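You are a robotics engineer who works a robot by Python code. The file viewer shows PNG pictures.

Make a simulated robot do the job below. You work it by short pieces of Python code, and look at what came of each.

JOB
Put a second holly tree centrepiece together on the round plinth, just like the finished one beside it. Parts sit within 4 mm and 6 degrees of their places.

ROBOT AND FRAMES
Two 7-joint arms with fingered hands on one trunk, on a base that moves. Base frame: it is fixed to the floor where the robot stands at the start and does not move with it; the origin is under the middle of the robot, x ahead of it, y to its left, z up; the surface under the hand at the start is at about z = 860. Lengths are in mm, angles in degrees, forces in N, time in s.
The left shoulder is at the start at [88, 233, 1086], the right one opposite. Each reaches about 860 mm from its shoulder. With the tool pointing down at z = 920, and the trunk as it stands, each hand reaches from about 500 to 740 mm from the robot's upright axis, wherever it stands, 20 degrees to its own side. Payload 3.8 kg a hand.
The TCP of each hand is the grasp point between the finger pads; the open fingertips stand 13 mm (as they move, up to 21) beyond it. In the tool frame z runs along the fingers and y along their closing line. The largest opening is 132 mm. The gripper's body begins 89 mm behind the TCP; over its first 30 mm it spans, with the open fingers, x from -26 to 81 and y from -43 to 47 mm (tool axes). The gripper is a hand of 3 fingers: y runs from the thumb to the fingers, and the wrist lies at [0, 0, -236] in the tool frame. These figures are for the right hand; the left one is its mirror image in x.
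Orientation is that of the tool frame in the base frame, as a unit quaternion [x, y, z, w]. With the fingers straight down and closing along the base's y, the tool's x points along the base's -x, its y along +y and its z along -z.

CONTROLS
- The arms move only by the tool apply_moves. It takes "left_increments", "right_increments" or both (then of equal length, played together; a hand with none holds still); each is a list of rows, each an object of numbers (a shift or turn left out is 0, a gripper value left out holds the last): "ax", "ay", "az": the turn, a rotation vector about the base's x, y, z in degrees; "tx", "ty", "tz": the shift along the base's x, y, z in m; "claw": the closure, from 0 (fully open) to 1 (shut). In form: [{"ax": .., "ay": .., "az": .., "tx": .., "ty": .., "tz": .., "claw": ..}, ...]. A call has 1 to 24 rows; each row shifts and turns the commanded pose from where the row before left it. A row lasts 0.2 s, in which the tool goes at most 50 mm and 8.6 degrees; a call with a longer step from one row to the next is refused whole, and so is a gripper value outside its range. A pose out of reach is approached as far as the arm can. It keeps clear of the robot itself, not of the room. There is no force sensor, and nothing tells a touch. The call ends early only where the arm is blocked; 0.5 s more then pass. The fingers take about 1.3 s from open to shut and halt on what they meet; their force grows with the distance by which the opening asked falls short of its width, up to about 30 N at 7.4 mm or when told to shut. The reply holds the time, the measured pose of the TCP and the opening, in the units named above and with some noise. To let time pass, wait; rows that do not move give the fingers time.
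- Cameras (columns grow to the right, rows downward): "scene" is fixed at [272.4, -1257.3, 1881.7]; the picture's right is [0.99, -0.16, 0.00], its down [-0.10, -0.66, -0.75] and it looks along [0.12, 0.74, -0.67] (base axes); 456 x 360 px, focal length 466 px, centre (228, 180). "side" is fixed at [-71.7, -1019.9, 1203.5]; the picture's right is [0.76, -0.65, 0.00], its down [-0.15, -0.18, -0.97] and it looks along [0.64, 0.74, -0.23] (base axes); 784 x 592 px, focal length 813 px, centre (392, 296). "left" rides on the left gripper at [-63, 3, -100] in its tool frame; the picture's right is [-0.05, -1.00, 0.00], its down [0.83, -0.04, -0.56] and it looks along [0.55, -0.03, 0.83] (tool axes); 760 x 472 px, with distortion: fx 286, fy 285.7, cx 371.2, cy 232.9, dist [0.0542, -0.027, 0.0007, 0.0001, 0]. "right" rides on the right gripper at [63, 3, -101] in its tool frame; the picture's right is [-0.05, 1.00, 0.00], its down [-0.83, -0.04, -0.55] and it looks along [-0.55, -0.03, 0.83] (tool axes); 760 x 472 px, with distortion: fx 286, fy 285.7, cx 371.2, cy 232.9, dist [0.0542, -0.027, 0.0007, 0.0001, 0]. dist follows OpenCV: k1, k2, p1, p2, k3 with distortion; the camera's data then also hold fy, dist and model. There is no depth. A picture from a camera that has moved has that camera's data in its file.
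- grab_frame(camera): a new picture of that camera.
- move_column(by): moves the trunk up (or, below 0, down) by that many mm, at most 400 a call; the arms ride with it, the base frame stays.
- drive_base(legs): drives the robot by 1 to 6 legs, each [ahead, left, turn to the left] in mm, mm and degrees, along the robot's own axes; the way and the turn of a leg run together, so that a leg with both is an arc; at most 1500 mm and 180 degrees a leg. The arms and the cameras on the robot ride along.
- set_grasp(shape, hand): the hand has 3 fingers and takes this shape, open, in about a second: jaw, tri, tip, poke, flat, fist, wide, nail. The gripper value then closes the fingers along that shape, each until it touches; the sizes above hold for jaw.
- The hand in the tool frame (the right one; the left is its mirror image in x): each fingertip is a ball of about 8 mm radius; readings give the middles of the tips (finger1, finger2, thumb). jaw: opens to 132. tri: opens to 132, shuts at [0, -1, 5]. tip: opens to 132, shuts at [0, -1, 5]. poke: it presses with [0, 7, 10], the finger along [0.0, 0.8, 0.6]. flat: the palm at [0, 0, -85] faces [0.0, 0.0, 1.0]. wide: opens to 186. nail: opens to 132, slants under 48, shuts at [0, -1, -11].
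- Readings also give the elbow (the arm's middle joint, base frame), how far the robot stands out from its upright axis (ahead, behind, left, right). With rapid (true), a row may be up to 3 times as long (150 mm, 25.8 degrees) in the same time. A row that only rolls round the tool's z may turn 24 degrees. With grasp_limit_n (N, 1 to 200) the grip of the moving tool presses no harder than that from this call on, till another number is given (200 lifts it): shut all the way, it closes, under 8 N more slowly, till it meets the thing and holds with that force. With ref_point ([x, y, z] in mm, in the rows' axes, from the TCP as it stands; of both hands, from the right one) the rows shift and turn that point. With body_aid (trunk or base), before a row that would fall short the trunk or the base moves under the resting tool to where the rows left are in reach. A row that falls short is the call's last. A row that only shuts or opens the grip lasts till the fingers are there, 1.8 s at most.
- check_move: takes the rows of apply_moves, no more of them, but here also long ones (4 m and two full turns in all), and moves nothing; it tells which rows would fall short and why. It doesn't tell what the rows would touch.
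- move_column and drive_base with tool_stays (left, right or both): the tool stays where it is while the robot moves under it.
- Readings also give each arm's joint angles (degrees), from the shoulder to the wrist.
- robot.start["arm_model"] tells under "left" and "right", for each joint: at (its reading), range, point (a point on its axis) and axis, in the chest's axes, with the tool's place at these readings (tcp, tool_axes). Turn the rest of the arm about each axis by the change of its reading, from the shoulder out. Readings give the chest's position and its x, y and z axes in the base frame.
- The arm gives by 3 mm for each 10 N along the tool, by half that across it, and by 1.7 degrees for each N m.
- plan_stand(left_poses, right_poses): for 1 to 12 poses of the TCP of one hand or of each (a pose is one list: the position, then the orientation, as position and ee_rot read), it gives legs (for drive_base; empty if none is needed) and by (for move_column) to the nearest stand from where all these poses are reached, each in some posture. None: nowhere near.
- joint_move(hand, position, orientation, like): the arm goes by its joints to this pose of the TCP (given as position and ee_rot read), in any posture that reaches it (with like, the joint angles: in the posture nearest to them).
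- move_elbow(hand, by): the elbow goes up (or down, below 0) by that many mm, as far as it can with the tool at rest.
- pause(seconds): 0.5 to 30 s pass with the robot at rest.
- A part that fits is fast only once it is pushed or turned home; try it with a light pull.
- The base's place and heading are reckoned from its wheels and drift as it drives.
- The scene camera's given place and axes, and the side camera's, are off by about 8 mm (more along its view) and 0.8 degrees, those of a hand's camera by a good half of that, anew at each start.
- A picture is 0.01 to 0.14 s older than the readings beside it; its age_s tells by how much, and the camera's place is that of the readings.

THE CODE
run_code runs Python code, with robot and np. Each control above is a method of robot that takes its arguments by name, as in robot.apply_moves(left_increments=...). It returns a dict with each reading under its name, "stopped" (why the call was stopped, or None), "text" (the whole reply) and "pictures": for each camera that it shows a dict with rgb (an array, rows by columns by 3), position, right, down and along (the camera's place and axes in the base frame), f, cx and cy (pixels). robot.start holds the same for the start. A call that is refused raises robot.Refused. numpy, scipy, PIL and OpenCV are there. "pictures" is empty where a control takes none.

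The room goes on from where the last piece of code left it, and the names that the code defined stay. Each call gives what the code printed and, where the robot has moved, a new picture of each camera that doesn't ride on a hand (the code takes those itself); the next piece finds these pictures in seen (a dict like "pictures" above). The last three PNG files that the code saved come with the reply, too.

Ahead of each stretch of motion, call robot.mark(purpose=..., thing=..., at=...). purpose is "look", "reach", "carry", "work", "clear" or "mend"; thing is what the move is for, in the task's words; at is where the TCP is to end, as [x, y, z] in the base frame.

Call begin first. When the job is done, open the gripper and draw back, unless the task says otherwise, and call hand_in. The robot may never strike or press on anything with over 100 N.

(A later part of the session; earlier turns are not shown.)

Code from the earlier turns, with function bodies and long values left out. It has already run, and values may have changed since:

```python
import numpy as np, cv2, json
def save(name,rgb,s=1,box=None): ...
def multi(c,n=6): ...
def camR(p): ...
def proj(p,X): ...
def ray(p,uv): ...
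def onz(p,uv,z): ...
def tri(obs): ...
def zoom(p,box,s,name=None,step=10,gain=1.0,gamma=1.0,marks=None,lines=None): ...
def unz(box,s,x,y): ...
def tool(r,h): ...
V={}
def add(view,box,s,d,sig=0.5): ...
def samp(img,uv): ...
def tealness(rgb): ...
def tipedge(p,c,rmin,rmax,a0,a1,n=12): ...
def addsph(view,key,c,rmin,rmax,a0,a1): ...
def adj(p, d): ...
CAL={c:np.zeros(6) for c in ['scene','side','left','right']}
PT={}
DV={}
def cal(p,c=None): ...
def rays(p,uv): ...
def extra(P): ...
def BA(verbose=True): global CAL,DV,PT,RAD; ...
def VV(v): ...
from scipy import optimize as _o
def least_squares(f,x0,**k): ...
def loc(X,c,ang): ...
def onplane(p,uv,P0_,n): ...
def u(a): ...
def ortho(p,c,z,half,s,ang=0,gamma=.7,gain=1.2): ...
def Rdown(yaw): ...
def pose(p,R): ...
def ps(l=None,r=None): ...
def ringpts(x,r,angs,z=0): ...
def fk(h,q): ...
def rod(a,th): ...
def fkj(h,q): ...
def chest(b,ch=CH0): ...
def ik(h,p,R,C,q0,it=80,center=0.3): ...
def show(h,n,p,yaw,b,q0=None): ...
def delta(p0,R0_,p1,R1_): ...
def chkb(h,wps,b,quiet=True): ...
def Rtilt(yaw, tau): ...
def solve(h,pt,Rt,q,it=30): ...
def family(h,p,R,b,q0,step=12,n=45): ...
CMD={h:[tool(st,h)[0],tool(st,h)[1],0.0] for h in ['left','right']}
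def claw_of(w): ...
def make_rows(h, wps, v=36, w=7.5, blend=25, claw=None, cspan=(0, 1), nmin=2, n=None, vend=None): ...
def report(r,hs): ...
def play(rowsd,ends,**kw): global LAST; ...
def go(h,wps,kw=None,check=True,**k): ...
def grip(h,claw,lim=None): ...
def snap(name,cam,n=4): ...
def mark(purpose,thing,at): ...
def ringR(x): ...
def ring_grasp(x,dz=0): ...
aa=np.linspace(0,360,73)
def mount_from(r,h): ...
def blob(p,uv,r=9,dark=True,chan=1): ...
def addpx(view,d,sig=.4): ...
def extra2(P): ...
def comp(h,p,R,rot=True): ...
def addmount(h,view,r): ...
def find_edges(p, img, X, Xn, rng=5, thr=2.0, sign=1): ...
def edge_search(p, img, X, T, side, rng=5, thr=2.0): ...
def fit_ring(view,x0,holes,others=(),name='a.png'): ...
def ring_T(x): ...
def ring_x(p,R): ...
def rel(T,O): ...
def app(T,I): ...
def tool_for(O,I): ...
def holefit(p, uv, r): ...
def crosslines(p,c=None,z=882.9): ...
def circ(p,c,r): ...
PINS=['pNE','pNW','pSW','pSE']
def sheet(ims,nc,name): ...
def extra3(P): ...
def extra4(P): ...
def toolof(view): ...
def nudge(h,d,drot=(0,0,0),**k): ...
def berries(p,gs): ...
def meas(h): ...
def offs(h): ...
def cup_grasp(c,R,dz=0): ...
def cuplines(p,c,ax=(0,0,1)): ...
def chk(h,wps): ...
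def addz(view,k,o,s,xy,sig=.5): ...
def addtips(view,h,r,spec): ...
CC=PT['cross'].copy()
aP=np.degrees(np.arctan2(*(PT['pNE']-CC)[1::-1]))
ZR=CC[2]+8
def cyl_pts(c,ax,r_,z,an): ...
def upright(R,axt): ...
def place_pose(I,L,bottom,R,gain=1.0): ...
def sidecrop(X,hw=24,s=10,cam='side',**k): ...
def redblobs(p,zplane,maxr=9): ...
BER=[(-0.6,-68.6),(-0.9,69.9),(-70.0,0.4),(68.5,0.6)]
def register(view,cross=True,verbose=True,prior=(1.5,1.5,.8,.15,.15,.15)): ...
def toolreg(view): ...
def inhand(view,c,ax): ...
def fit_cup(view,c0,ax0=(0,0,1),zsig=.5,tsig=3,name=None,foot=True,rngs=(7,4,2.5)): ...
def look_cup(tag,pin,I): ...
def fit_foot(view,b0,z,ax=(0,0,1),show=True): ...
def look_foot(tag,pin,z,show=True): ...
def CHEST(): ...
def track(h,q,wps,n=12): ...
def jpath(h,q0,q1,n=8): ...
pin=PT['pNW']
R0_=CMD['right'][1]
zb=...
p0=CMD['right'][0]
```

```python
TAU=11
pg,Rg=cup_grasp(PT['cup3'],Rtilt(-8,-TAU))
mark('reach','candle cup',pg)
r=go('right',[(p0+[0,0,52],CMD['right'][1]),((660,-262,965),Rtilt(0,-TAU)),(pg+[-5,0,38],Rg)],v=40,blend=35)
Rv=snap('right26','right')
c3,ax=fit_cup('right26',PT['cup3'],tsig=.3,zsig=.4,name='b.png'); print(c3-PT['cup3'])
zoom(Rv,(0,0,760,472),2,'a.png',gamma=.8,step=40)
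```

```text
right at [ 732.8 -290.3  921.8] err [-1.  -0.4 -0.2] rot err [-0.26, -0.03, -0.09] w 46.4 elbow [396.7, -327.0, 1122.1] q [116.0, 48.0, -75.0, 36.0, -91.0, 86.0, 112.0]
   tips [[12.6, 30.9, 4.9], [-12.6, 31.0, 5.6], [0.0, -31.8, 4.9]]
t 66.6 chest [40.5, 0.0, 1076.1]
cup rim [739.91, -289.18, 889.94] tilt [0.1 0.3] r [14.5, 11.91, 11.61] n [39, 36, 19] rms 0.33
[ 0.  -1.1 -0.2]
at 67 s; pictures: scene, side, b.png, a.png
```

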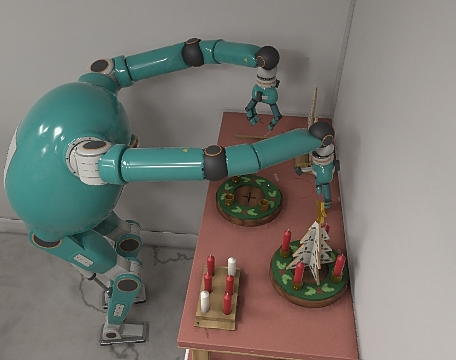

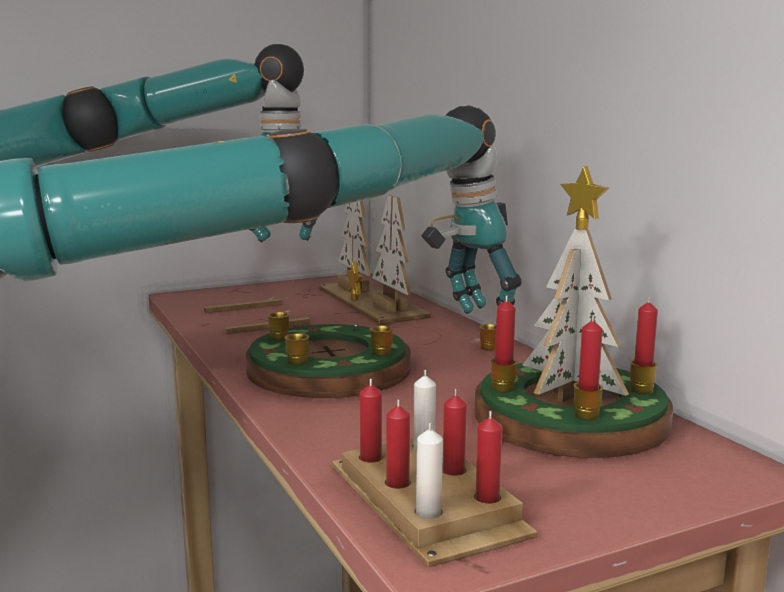

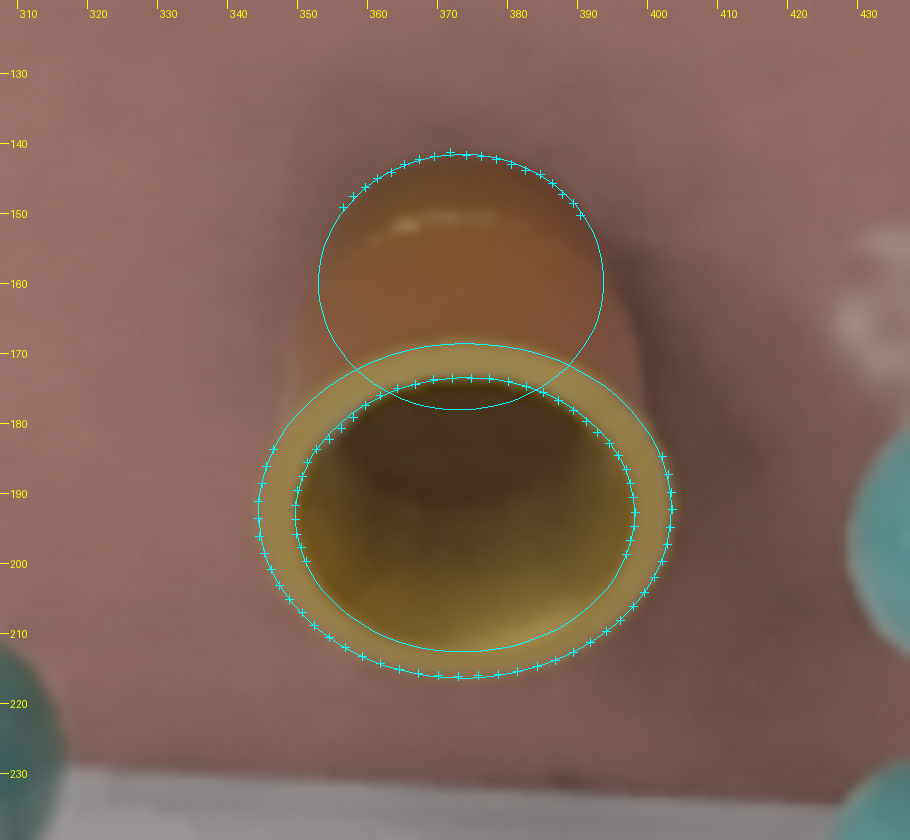

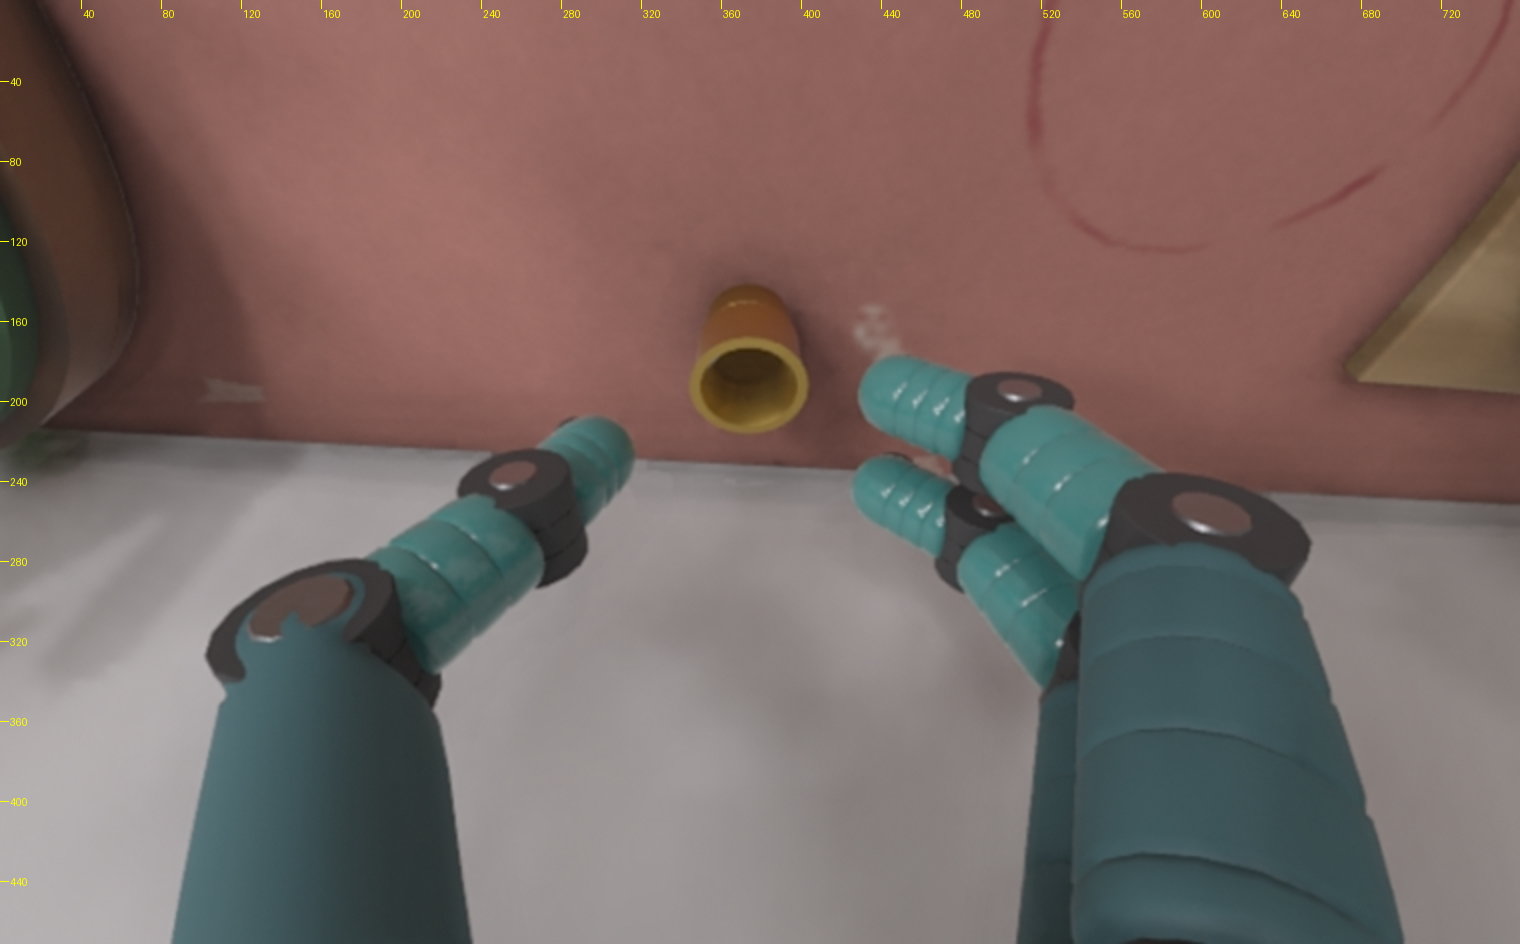

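```python
def relcmd(h,view,pg):
    return CMD[h][0]+(np.asarray(pg)-toolreg(view)[0])
pg,Rg=cup_grasp(c3,Rg,0.5)
r=go('right',[(relcmd('right','right26',pg),Rg)],v=18)
e=meas('right')[0]-pg; print('err',e)
if np.linalg.norm(e)<4: r=grip('right',1.0,lim=20)
Rv=snap('right27','right'); p,R=toolof('right27')
c,ax=fit_cup('right27',c3,zsig=1.5,tsig=6,rngs=(10,5,3,2.5),name='a.png'); CI=inhand('right27',c,ax); print(CI[0],CI[1].round(3).tolist())
sidecrop(c3,30,12).save('b.png')
```

```text
right at [ 739.1 -292.3  886. ] err [ 1.  -0.2  0.6] rot err [-0.39, -0.13, 0.01] w 46.4 elbow [399.5, -325.7, 1101.2] q [113.0, 46.0, -76.0, 34.0, -91.0, 82.0, 111.0]
   tips [[12.6, 30.9, 4.9], [-12.6, 31.0, 5.6], [0.0, -31.8, 4.9]]
t 67.5 chest [40.5, 0.1, 1076.1]
err [ 1.7 -0.8 -0.3]
right at [ 738.2 -291.2  886.9] err [0.1 0.9 1.5] rot err [-0.28, -0.14, 0.03] w 19.7 elbow [398.3, -326.0, 1103.9] q [113.0, 46.0, -76.0, 35.0, -91.0, 82.0, 112.0]
   tips [[12.2, 18.4, 4.9], [-12.0, 17.0, 4.8], [-0.2, -19.0, 3.9]]
t 69.2 chest [40.5, 0.0, 1076.1]
cup rim [740.74, -291.0, 890.67] tilt [0.1 1. ] r [14.54, 11.95, 11.62] n [39, 36, 19] rms 0.25
[-1.4  1.  -4.1] [-0.196, 0.012, -0.981]
at 69 s; pictures: scene, side, a.png, b.png
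```

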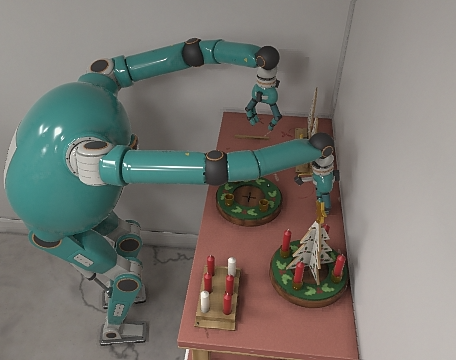

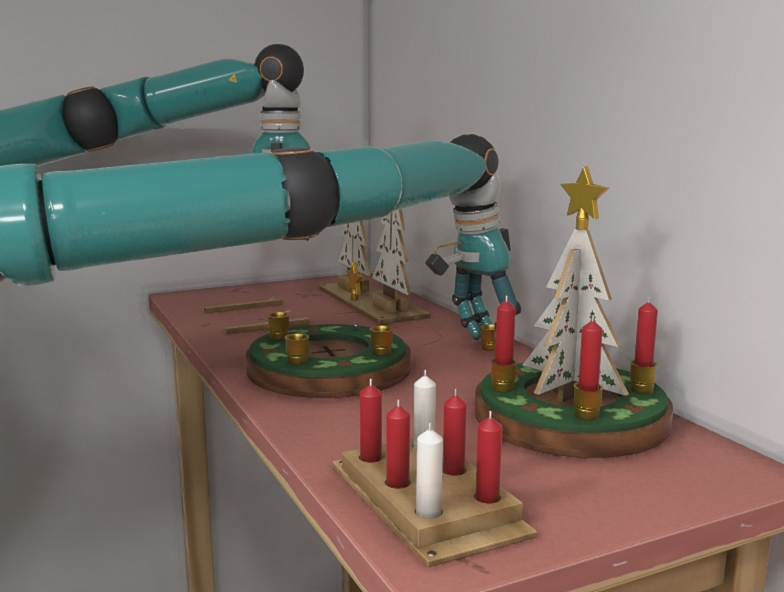

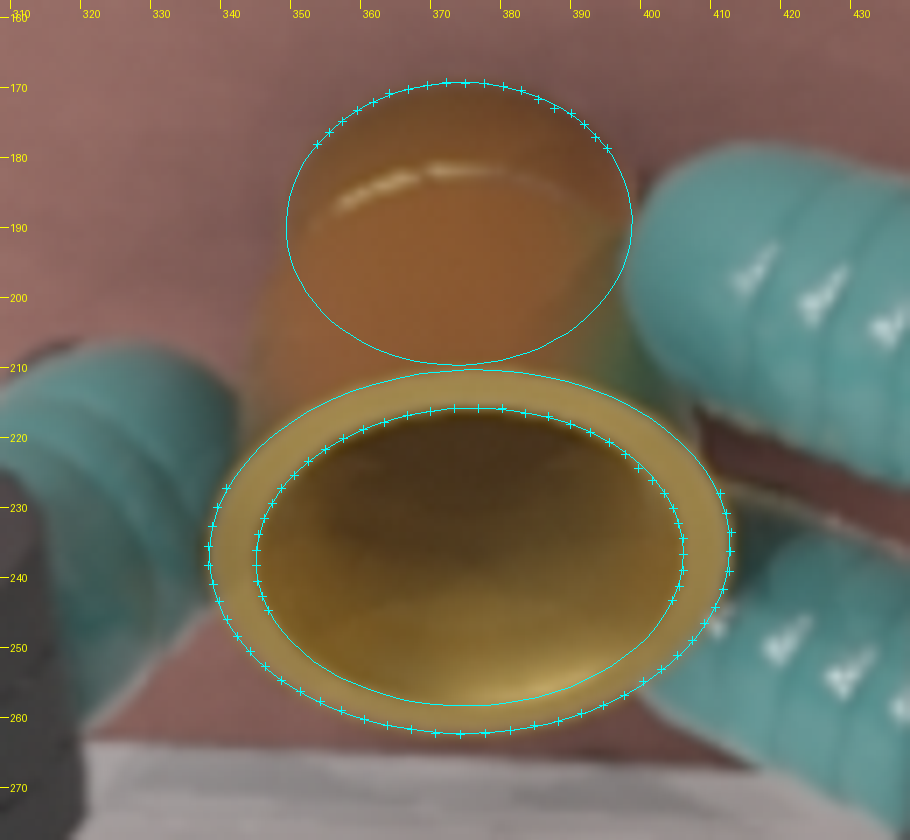

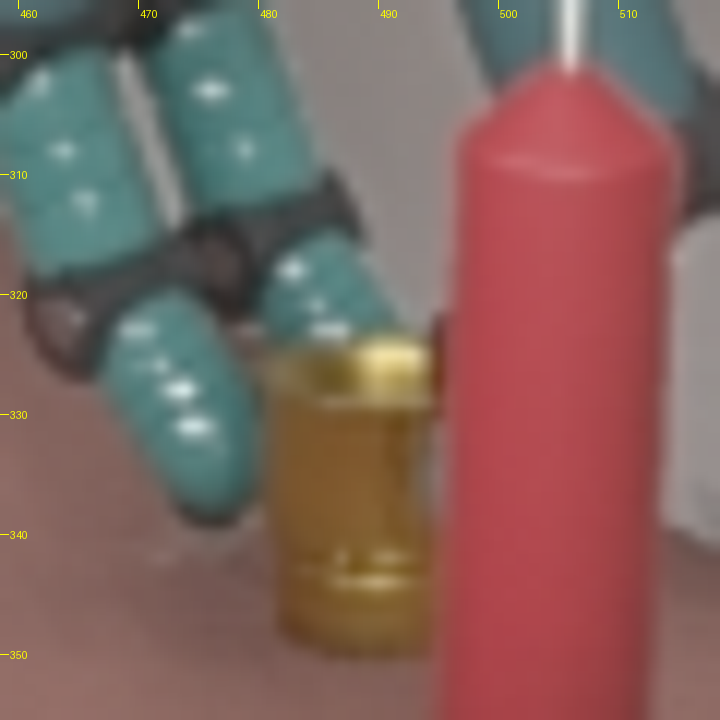

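```python
pin=PT['pNE']
ph,Rh=place_pose(CI,31.5,pin+[0,0,4.5],Rtilt(45,-TAU),.8); print(ph)
mark('carry','candle cup',ph-[0,0,13])
p0=CMD['right'][0]
r=go('right',[(p0+[-14,3,62],CMD['right'][1]),(ph+[16,-10,20],Rh),(ph,Rh)],v=36,blend=30)
if r:
    snap('right28','right'); register('right28'); p,R=toolreg('right28')
    c,ax=fit_cup('right28',p+R.apply(CI[0]),R.apply(CI[1]),zsig=.5,tsig=3,foot=False,rngs=(6,3,2.5),name='c.png'); print('in hand now',inhand('right28',c,ax))
    d,zb=look_foot('28',pin,None)
    Rv=VV('right28')
    zoom(Rv,(100,0,660,380),2,'b.png',gamma=.7,step=20,lines=[circ(Rv,PT[k],2.8) for k in PINS]+crosslines(Rv,z=CC[2]))
```

```text
[ 585.9 -186.   931. ]
right at [ 585.3 -184.7  931.9] err [-0.6  1.3  0.9] rot err [-0.27, 0.08, 0.18] w 19.5 elbow [343.7, -426.0, 1130.5] q [113.0, 68.0, -71.0, 92.0, -82.0, 84.0, 95.0]
   tips [[12.2, 18.4, 4.9], [-12.0, 17.0, 4.8], [0.4, -17.2, 4.7]]
t 72.0 chest [41.1, -1.1, 1072.1]
register right28 [0.41, 0.01, -0.1, -0.01, -0.01, -0.01] berries 2 edges 19 rms 1.2
cup rim [585.2, -182.65, 934.75] tilt [-2.9 -1.8] r [14.51, 11.97, 11.63] n [38, 36] rms 0.29
in hand now (array([-1.1,  1.9, -4.3]), array([-0.1,  0. , -1. ]))
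register right28 [0.41, 0.0, -0.11, -0.01, -0.01, -0.01] berries 2 edges 19 rms 1.21
foot - pin top [0.56, 3.08, 3.82] (z from the hand 3.8 )
at 72 s; pictures: scene, side, c.png, a.png, b.png
```

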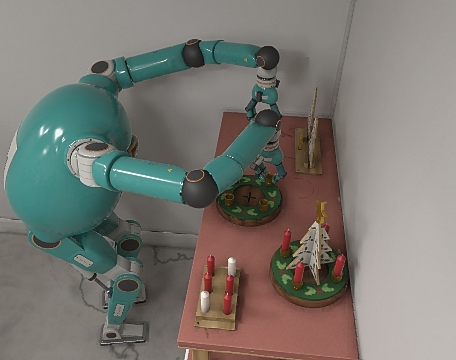

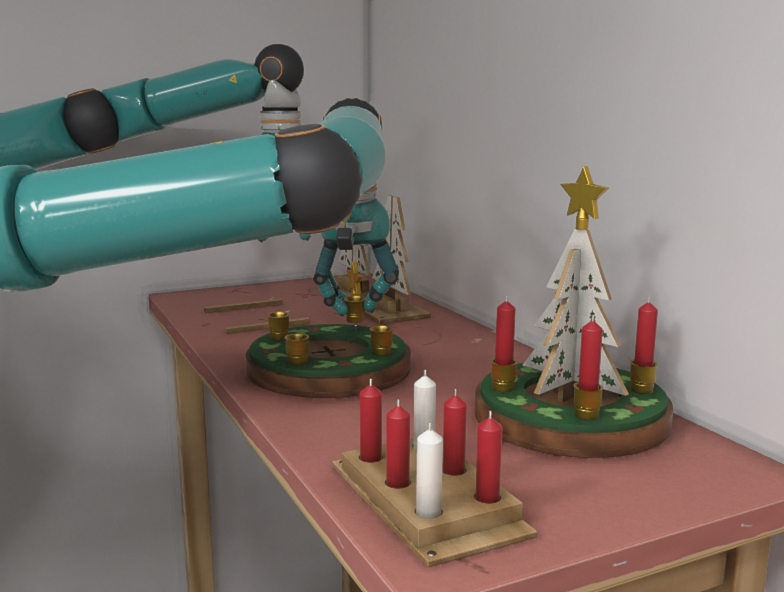

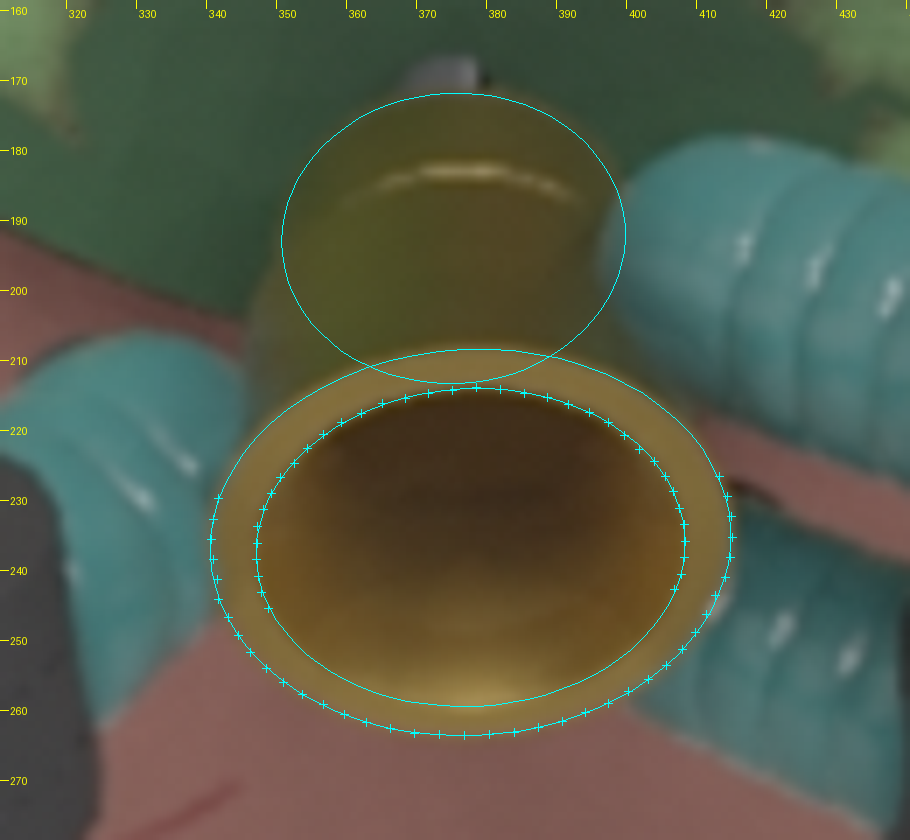

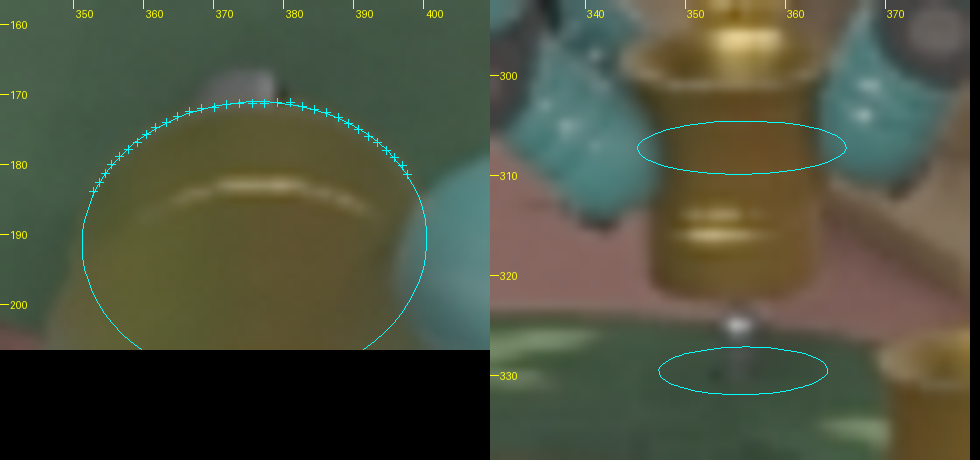

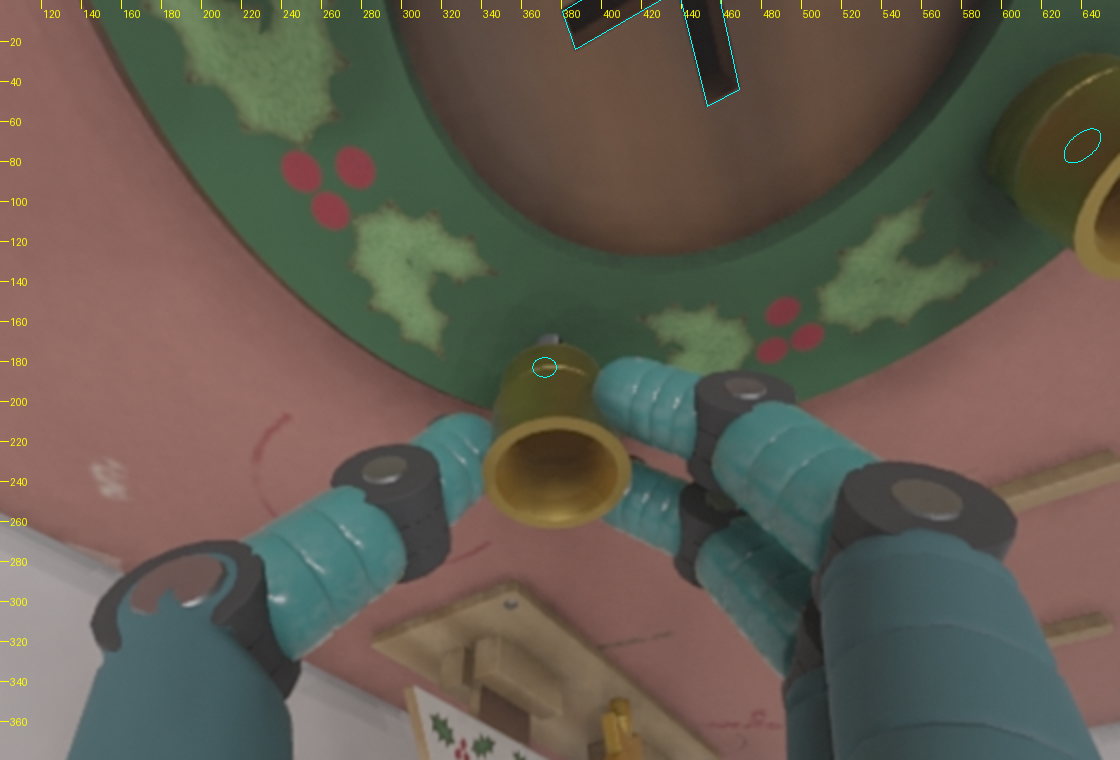

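```python
Rv=VV('right28')
f,im=fit_foot('right28',c-31.5*ax,(c-31.5*ax)[2],ax); ax2=(c-f)/np.linalg.norm(c-f); print('foot',f-pin,'tilt',np.degrees(ax2[:2]))
zoom(Rv,(350,150,400,200),16,'a.png',gamma=.6,gain=1.3,lines=[circ(Rv,np.r_[pin[:2],ZR],2.8),circ(Rv,np.r_[pin[:2],ZR],3.5)])
for uv,X,ev in redblobs(Rv,ZR): print('  ',uv,loc(X,CC,aP-45),ev)
zoom(Rv,(370,0,490,70),10,'b.png',gamma=.6,gain=1.3,lines=crosslines(Rv,z=CC[2]))
```

```text
foot [0.7 3.2 4.1] tilt [-2.1 -1.5]
   [277.2  83.4] [ 68.5   0.1 891.2] [3.8 3.8]
   [250.3  85.3] [ 78.3  -3.8 891.2] [3.8 3.9]
   [264.9 104.9] [ 78.2   4.4 891.2] [3.8 3.9]
   [490.9 155.3] [ -1.4  68.8 891.2] [3.8 3.9]
at 72 s; pictures: a.png, b.png
```

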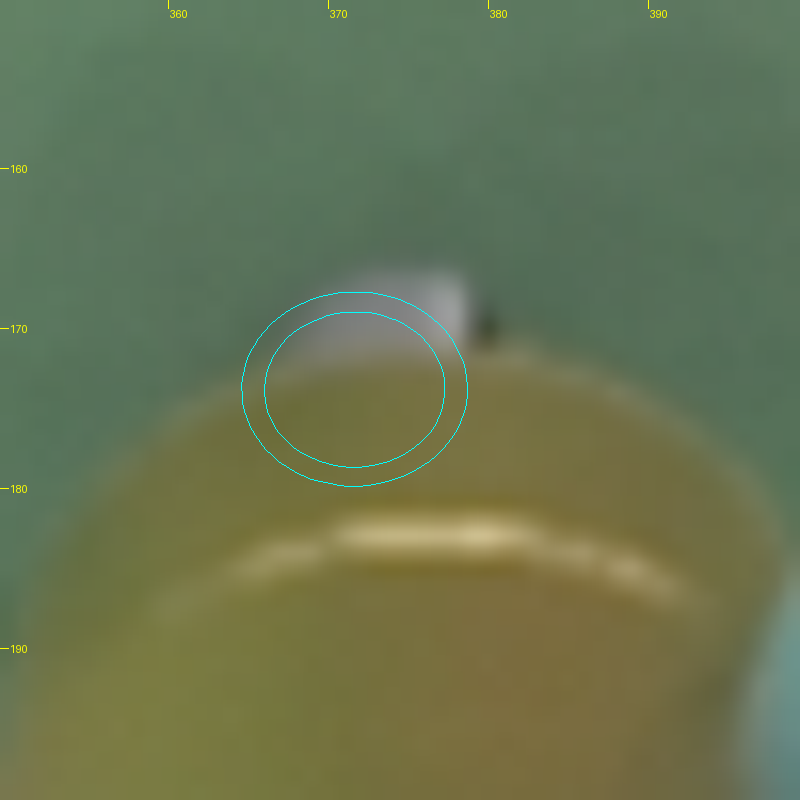

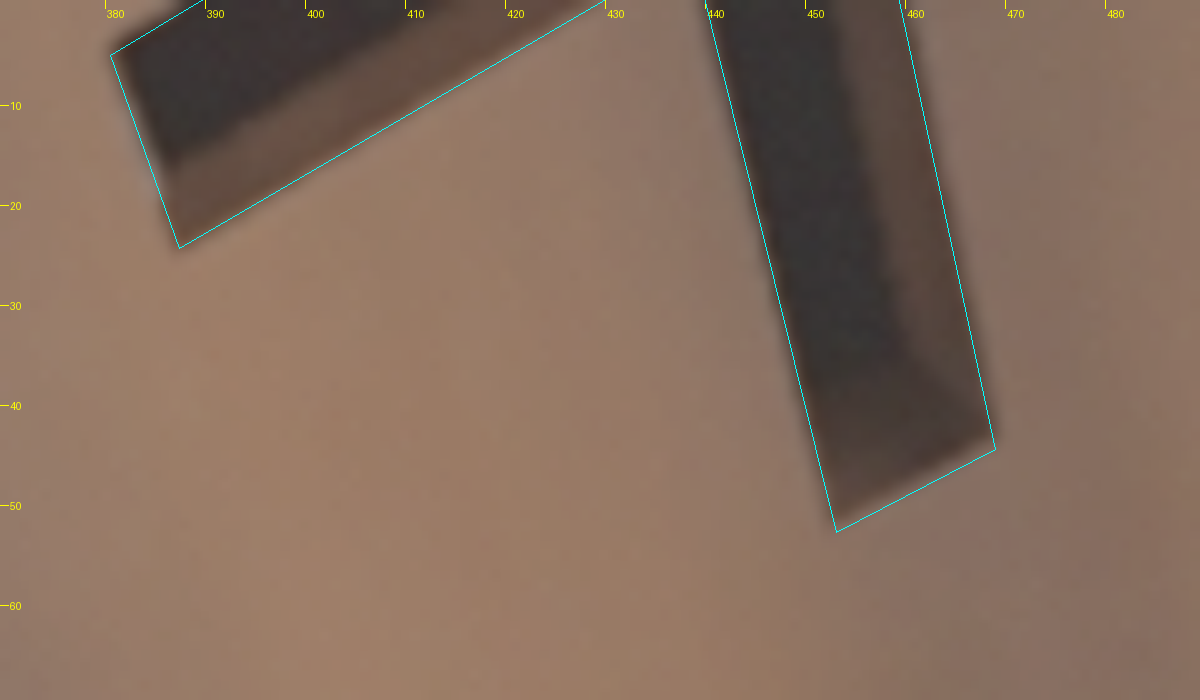

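```python
def register(view,cross=True,verbose=True,prior=(1.5,1.5,1.2,.25,.25,.3),cs=1.2,bs=.5):
    DV[view]=np.zeros(6); d=np.zeros(6); base=VV(view); Rc=camR(base); ex,ey=u(aP-45),u(aP+45)
    def W(d): return adj(V[view],CAL[V[view]['cam']]+np.r_[Rc@d[:3],Rc@d[3:]])
    Lm=base['rgb'][...,0]; rgb=base['rgb']
    bl=redblobs(base,ZR); B=[]
    for uv,X,ev in bl:
        for a,b in BER:
            Y=np.r_[CC[:2],ZR]+a*ex+b*ey
            if np.linalg.norm(X-Y)<5: B.append((Y,uv))
    Xs=[];Ts=[];Ss=[]
    for k in range(4):
        a,b=u(aP-45+90*k),u(aP+45+90*k)
        for t in np.arange(6,21,2.):
            for s in (1,-1): Xs.append(CC+t*a+s*3.05*b); Ts.append(a); Ss.append(-s*b)
        for t in (-1.2,0,1.2): Xs.append(CC+22.4*a+t*b); Ts.append(b); Ss.append(-a)
    Xs,Ts,Ss=map(np.array,(Xs,Ts,Ss))
    for it,rng in enumerate((None,4,2.5)):
        p=W(d); ok=np.zeros(len(Xs),bool); e=n=np.zeros((len(Xs),2))
        if cross and rng:
            e,n,ok,_=edge_search(p,Lm,Xs,Ts,Ss,rng,4); o=samp(rgb,e-3*n); ok&=(o[:,0]>o[:,1]*1.08)&(o[:,1]<o[:,2]*1.6)
        def f(d):
            p=W(d); r=list(d/np.array(prior))
            for Y,uv in B: r+=list((proj(p,Y)[0]-uv)/bs)
            if ok.any(): r+=list(((proj(p,Xs[ok])-e[ok])*n[ok]).sum(1)/cs)
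            return np.array(r)
        s=_o.least_squares(f,d,loss='soft_l1'); d=s.x
    DV[view]=np.r_[Rc@d[:3],Rc@d[3:]]
    if verbose: print('register',view,d.round(2).tolist(),'berries',len(B),'edges',ok.sum(),'rms',np.sqrt((s.fun[6:]**2).mean()).round(2) if len(s.fun)>6 else None)
    return d
CI=inhand('right28',c,ax2)
p,R=toolreg('right28'); R1=upright(R,CI[1]); dR=R1*R.inv()
off=np.array([1.5,3.6,4.1])
p1=f+dR.apply(p-f)-[0.85*off[0],0.8*off[1],2.6]
r=go('right',[(CMD['right'][0]+(p1-p),dR*CMD['right'][1])],v=3,w=1.5,check=False)
def look_tilted(tag):
    global CI
    v='right'+tag; snap(v,'right'); register(v); p,R=toolreg(v)
    c,ax=fit_cup(v,p+R.apply(CI[0]),R.apply(CI[1]),zsig=.3,tsig=2,foot=False,rngs=(4,2.5))
    f,im=fit_foot(v,c-31.5*ax,(c-31.5*ax)[2],ax); ax2=(c-f)/np.linalg.norm(c-f); print('foot',(f-pin).round(2).tolist(),'tilt',np.degrees(ax2[:2]))
    Sv=snap('side'+tag,'side'); i=proj(Sv,pin+[0,0,12])[0].astype(int); Rv=VV(v)
    sheet([im,zoom(Sv,(i[0]-24,i[1]-22,i[0]+24,i[1]+24),10,gamma=.7,lines=cuplines(Sv,np.r_[pin[:2],ZR+31.5])),zoom(Rv,(350,150,400,196),10,gamma=.6,gain=1.3,lines=[circ(Rv,np.r_[pin[:2],ZR],2.8),circ(Rv,np.r_[pin[:2],ZR],3.5)])],3,'a.png')
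    return f
f=look_tilted('29')
```

```text
right at [ 586.2 -188.8  928.2] err [ 0.7 -0.6 -0.2] rot err [0.18, 0.22, 0.18] w 19.5 elbow [349.5, -421.2, 1128.6] q [114.0, 67.0, -71.0, 89.0, -81.0, 86.0, 94.0]
   tips [[12.2, 18.4, 4.9], [-12.0, 17.0, 4.8], [0.4, -17.2, 4.7]]
t 72.7 chest [41.2, -1.0, 1072.1]
register right29 [0.58, 1.97, -0.19, 0.04, -0.03, -0.04] berries 2 edges 33 rms 0.86
cup rim [585.84, -185.25, 932.58] tilt [-0.8 -0.9] r [14.5, 11.97, 11.63] n [39, 36] rms 0.27
foot [0.23, 0.04, 1.86] tilt [ 0.  -0.5]
at 73 s; pictures: scene, side, a.png
```

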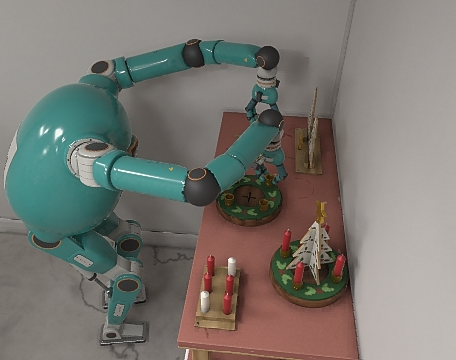

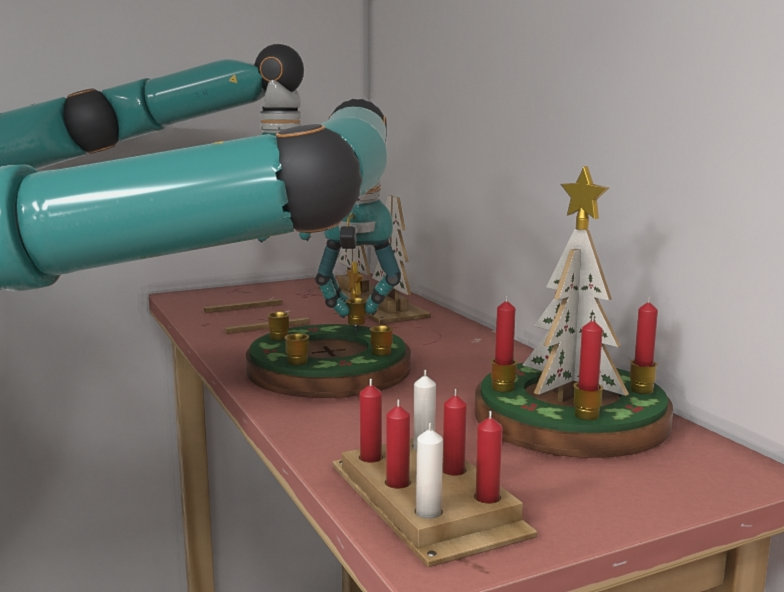

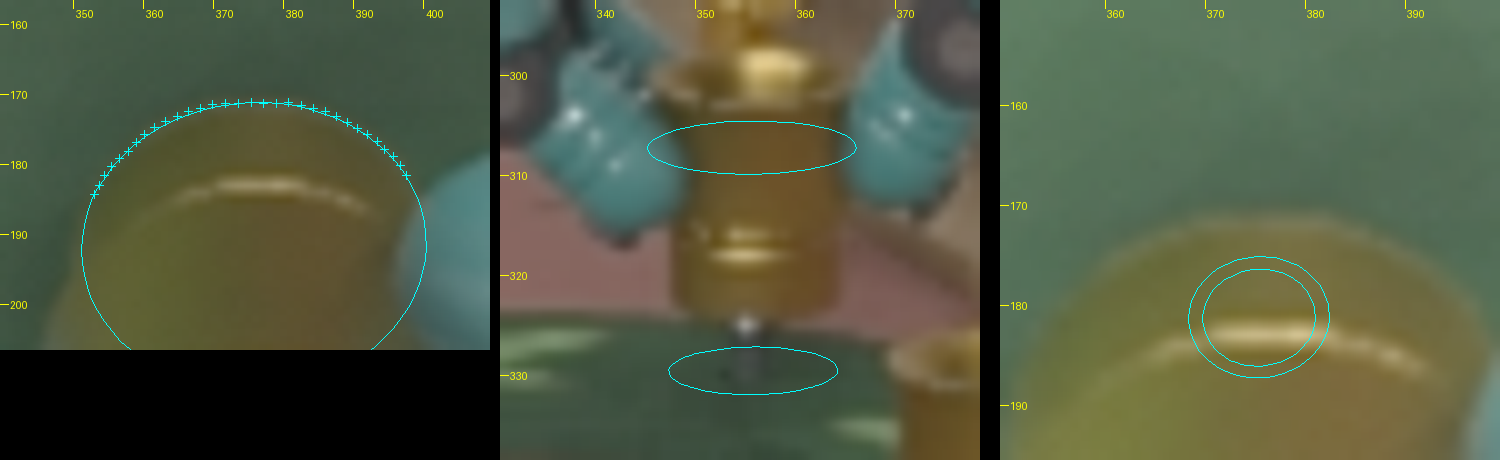

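```python
r=nudge('right',(-0.35,0.0,-5.5),v=2.5)
f=look_tilted('30')
if f[2]<pin[2]-2.0:
    r=nudge('right',(0,0,-(f[2]-ZR)-1.5),v=3)
    f=look_tilted('31')
```

```text
right at [ 586.  -188.5  922. ] err [ 0.8 -0.3 -0.9] rot err [0.24, 0.11, 0.07] w 19.5 elbow [346.9, -421.1, 1127.6] q [113.0, 67.0, -72.0, 90.0, -81.0, 86.0, 94.0]
   tips [[12.2, 18.4, 4.9], [-12.0, 17.0, 4.8], [0.4, -17.2, 4.7]]
t 73.7 chest [41.2, -1.1, 1072.1]
register right30 [-0.34, 0.02, -0.41, -0.03, 0.02, -0.04] berries 2 edges 34 rms 0.84
cup rim [585.1, -184.94, 927.06] tilt [-1.  -0.9] r [14.51, 11.97, 11.63] n [39, 36] rms 0.28
foot [-0.46, 0.34, -3.65] tilt [-0.1 -0.5]
right at [ 584.9 -187.5  917.3] err [-0.3  0.7  0.3] rot err [0.24, 0.11, 0.07] w 19.6 elbow [348.1, -424.9, 1125.3] q [113.0, 67.0, -72.0, 90.0, -81.0, 85.0, 94.0]
   tips [[12.2, 18.4, 4.9], [-12.0, 17.0, 4.8], [0.4, -17.2, 4.7]]
t 74.6 chest [41.1, -1.0, 1072.2]
register right31 [0.33, 1.74, -0.43, 0.04, -0.02, -0.05] berries 2 edges 34 rms 0.87
cup rim [585.1, -184.55, 922.82] tilt [-1.1 -0.8] r [14.53, 11.99, 11.63] n [39, 36] rms 0.26
foot [-0.36, 0.58, -7.89] tilt [-0.2 -0.2]
at 75 s; pictures: scene, side, a.png
```

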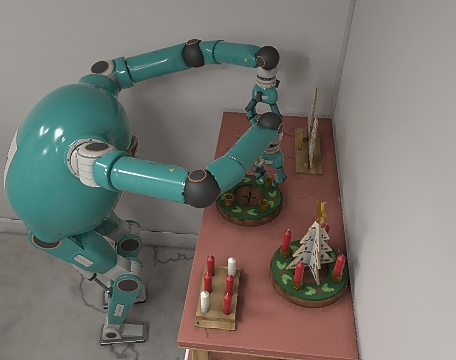

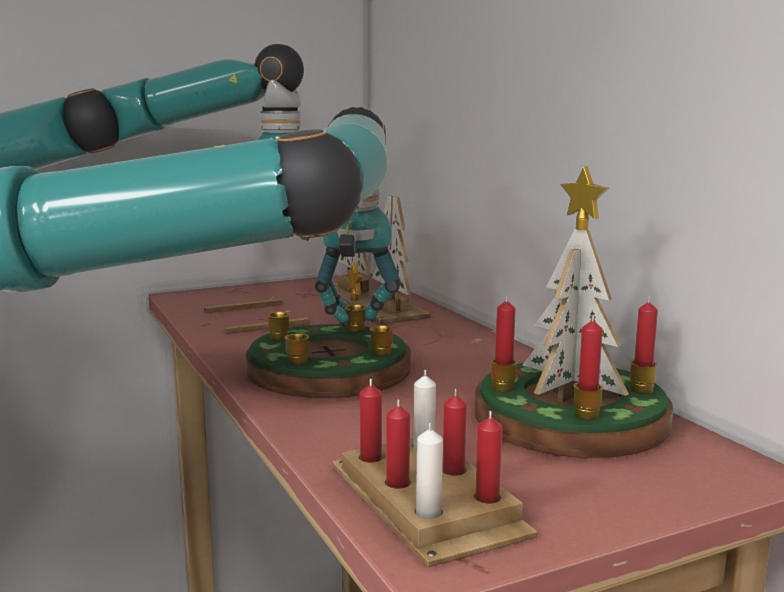

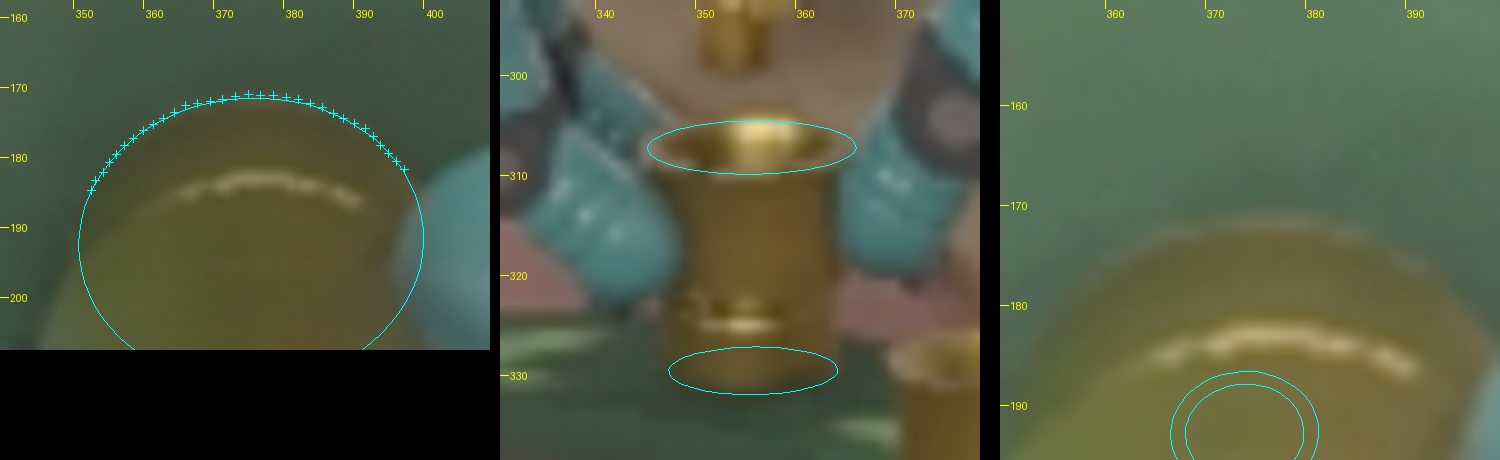

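```python
mark('clear','candle cup',CMD['right'][0]+[0,0,45])
r=grip('right',claw_of(40))
ZG=933.
def candle_grasp(k,yaw=30):
    R=Rdown(yaw); return np.r_[PT[k][:2],ZG]-R.apply([0,2.3,4.5]),R
pg,Rg=candle_grasp('R1')
mark('reach','red candle',pg)
p0=CMD['right'][0]
r=go('right',[(p0+[-8,-8,58],CMD['right'][1]),(pg+[10,15,70],Rg),(pg+[0,0,42],Rg)],v=42,blend=35,claw=claw_of(38))
Rv=snap('right32','right'); Sv=snap('side32','side')
def candlelines(p,b,ax=(0,0,1)): return [proj(p,cyl_pts(b,ax,r_,z,aa)[0]) for r_,z in [(10,0),(10,77.7),(.8,92)]]
zoom(Rv,(100,0,660,380),3,'a.png',gamma=.8,step=20,lines=sum([candlelines(Rv,PT[k]-[0,0,92]) for k in ['R1','R2','R3']],[]))
zoom(Sv,(235,280,425,400),8,'b.png',gamma=.7)
```

```text
right at [ 584.9 -189.8  917.4] err [-0.3 -1.6  0.4] rot err [0.24, 0.11, 0.07] w 39.7 elbow [348.2, -422.6, 1123.5] q [113.0, 67.0, -72.0, 90.0, -81.0, 85.0, 94.0]
   tips [[12.0, 28.6, 4.8], [-11.3, 28.2, 4.9], [0.7, -29.1, 4.1]]
t 75.7 chest [41.1, -1.1, 1072.1]
right at [ 361.6 -491.9  980.9] err [-1.1  0.7  1.4] rot err [0.08, 0.14, 0.38] w 38.1 elbow [70.3, -540.7, 1183.1] q [106.0, 124.0, -70.0, 111.0, -69.0, 95.0, 74.0]
   tips [[11.9, 26.9, 4.9], [-12.4, 26.7, 5.7], [-0.9, -27.9, 3.4]]
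t 78.7 chest [40.4, -0.8, 1071.3]
at 79 s; pictures: scene, side, a.png, b.png
```

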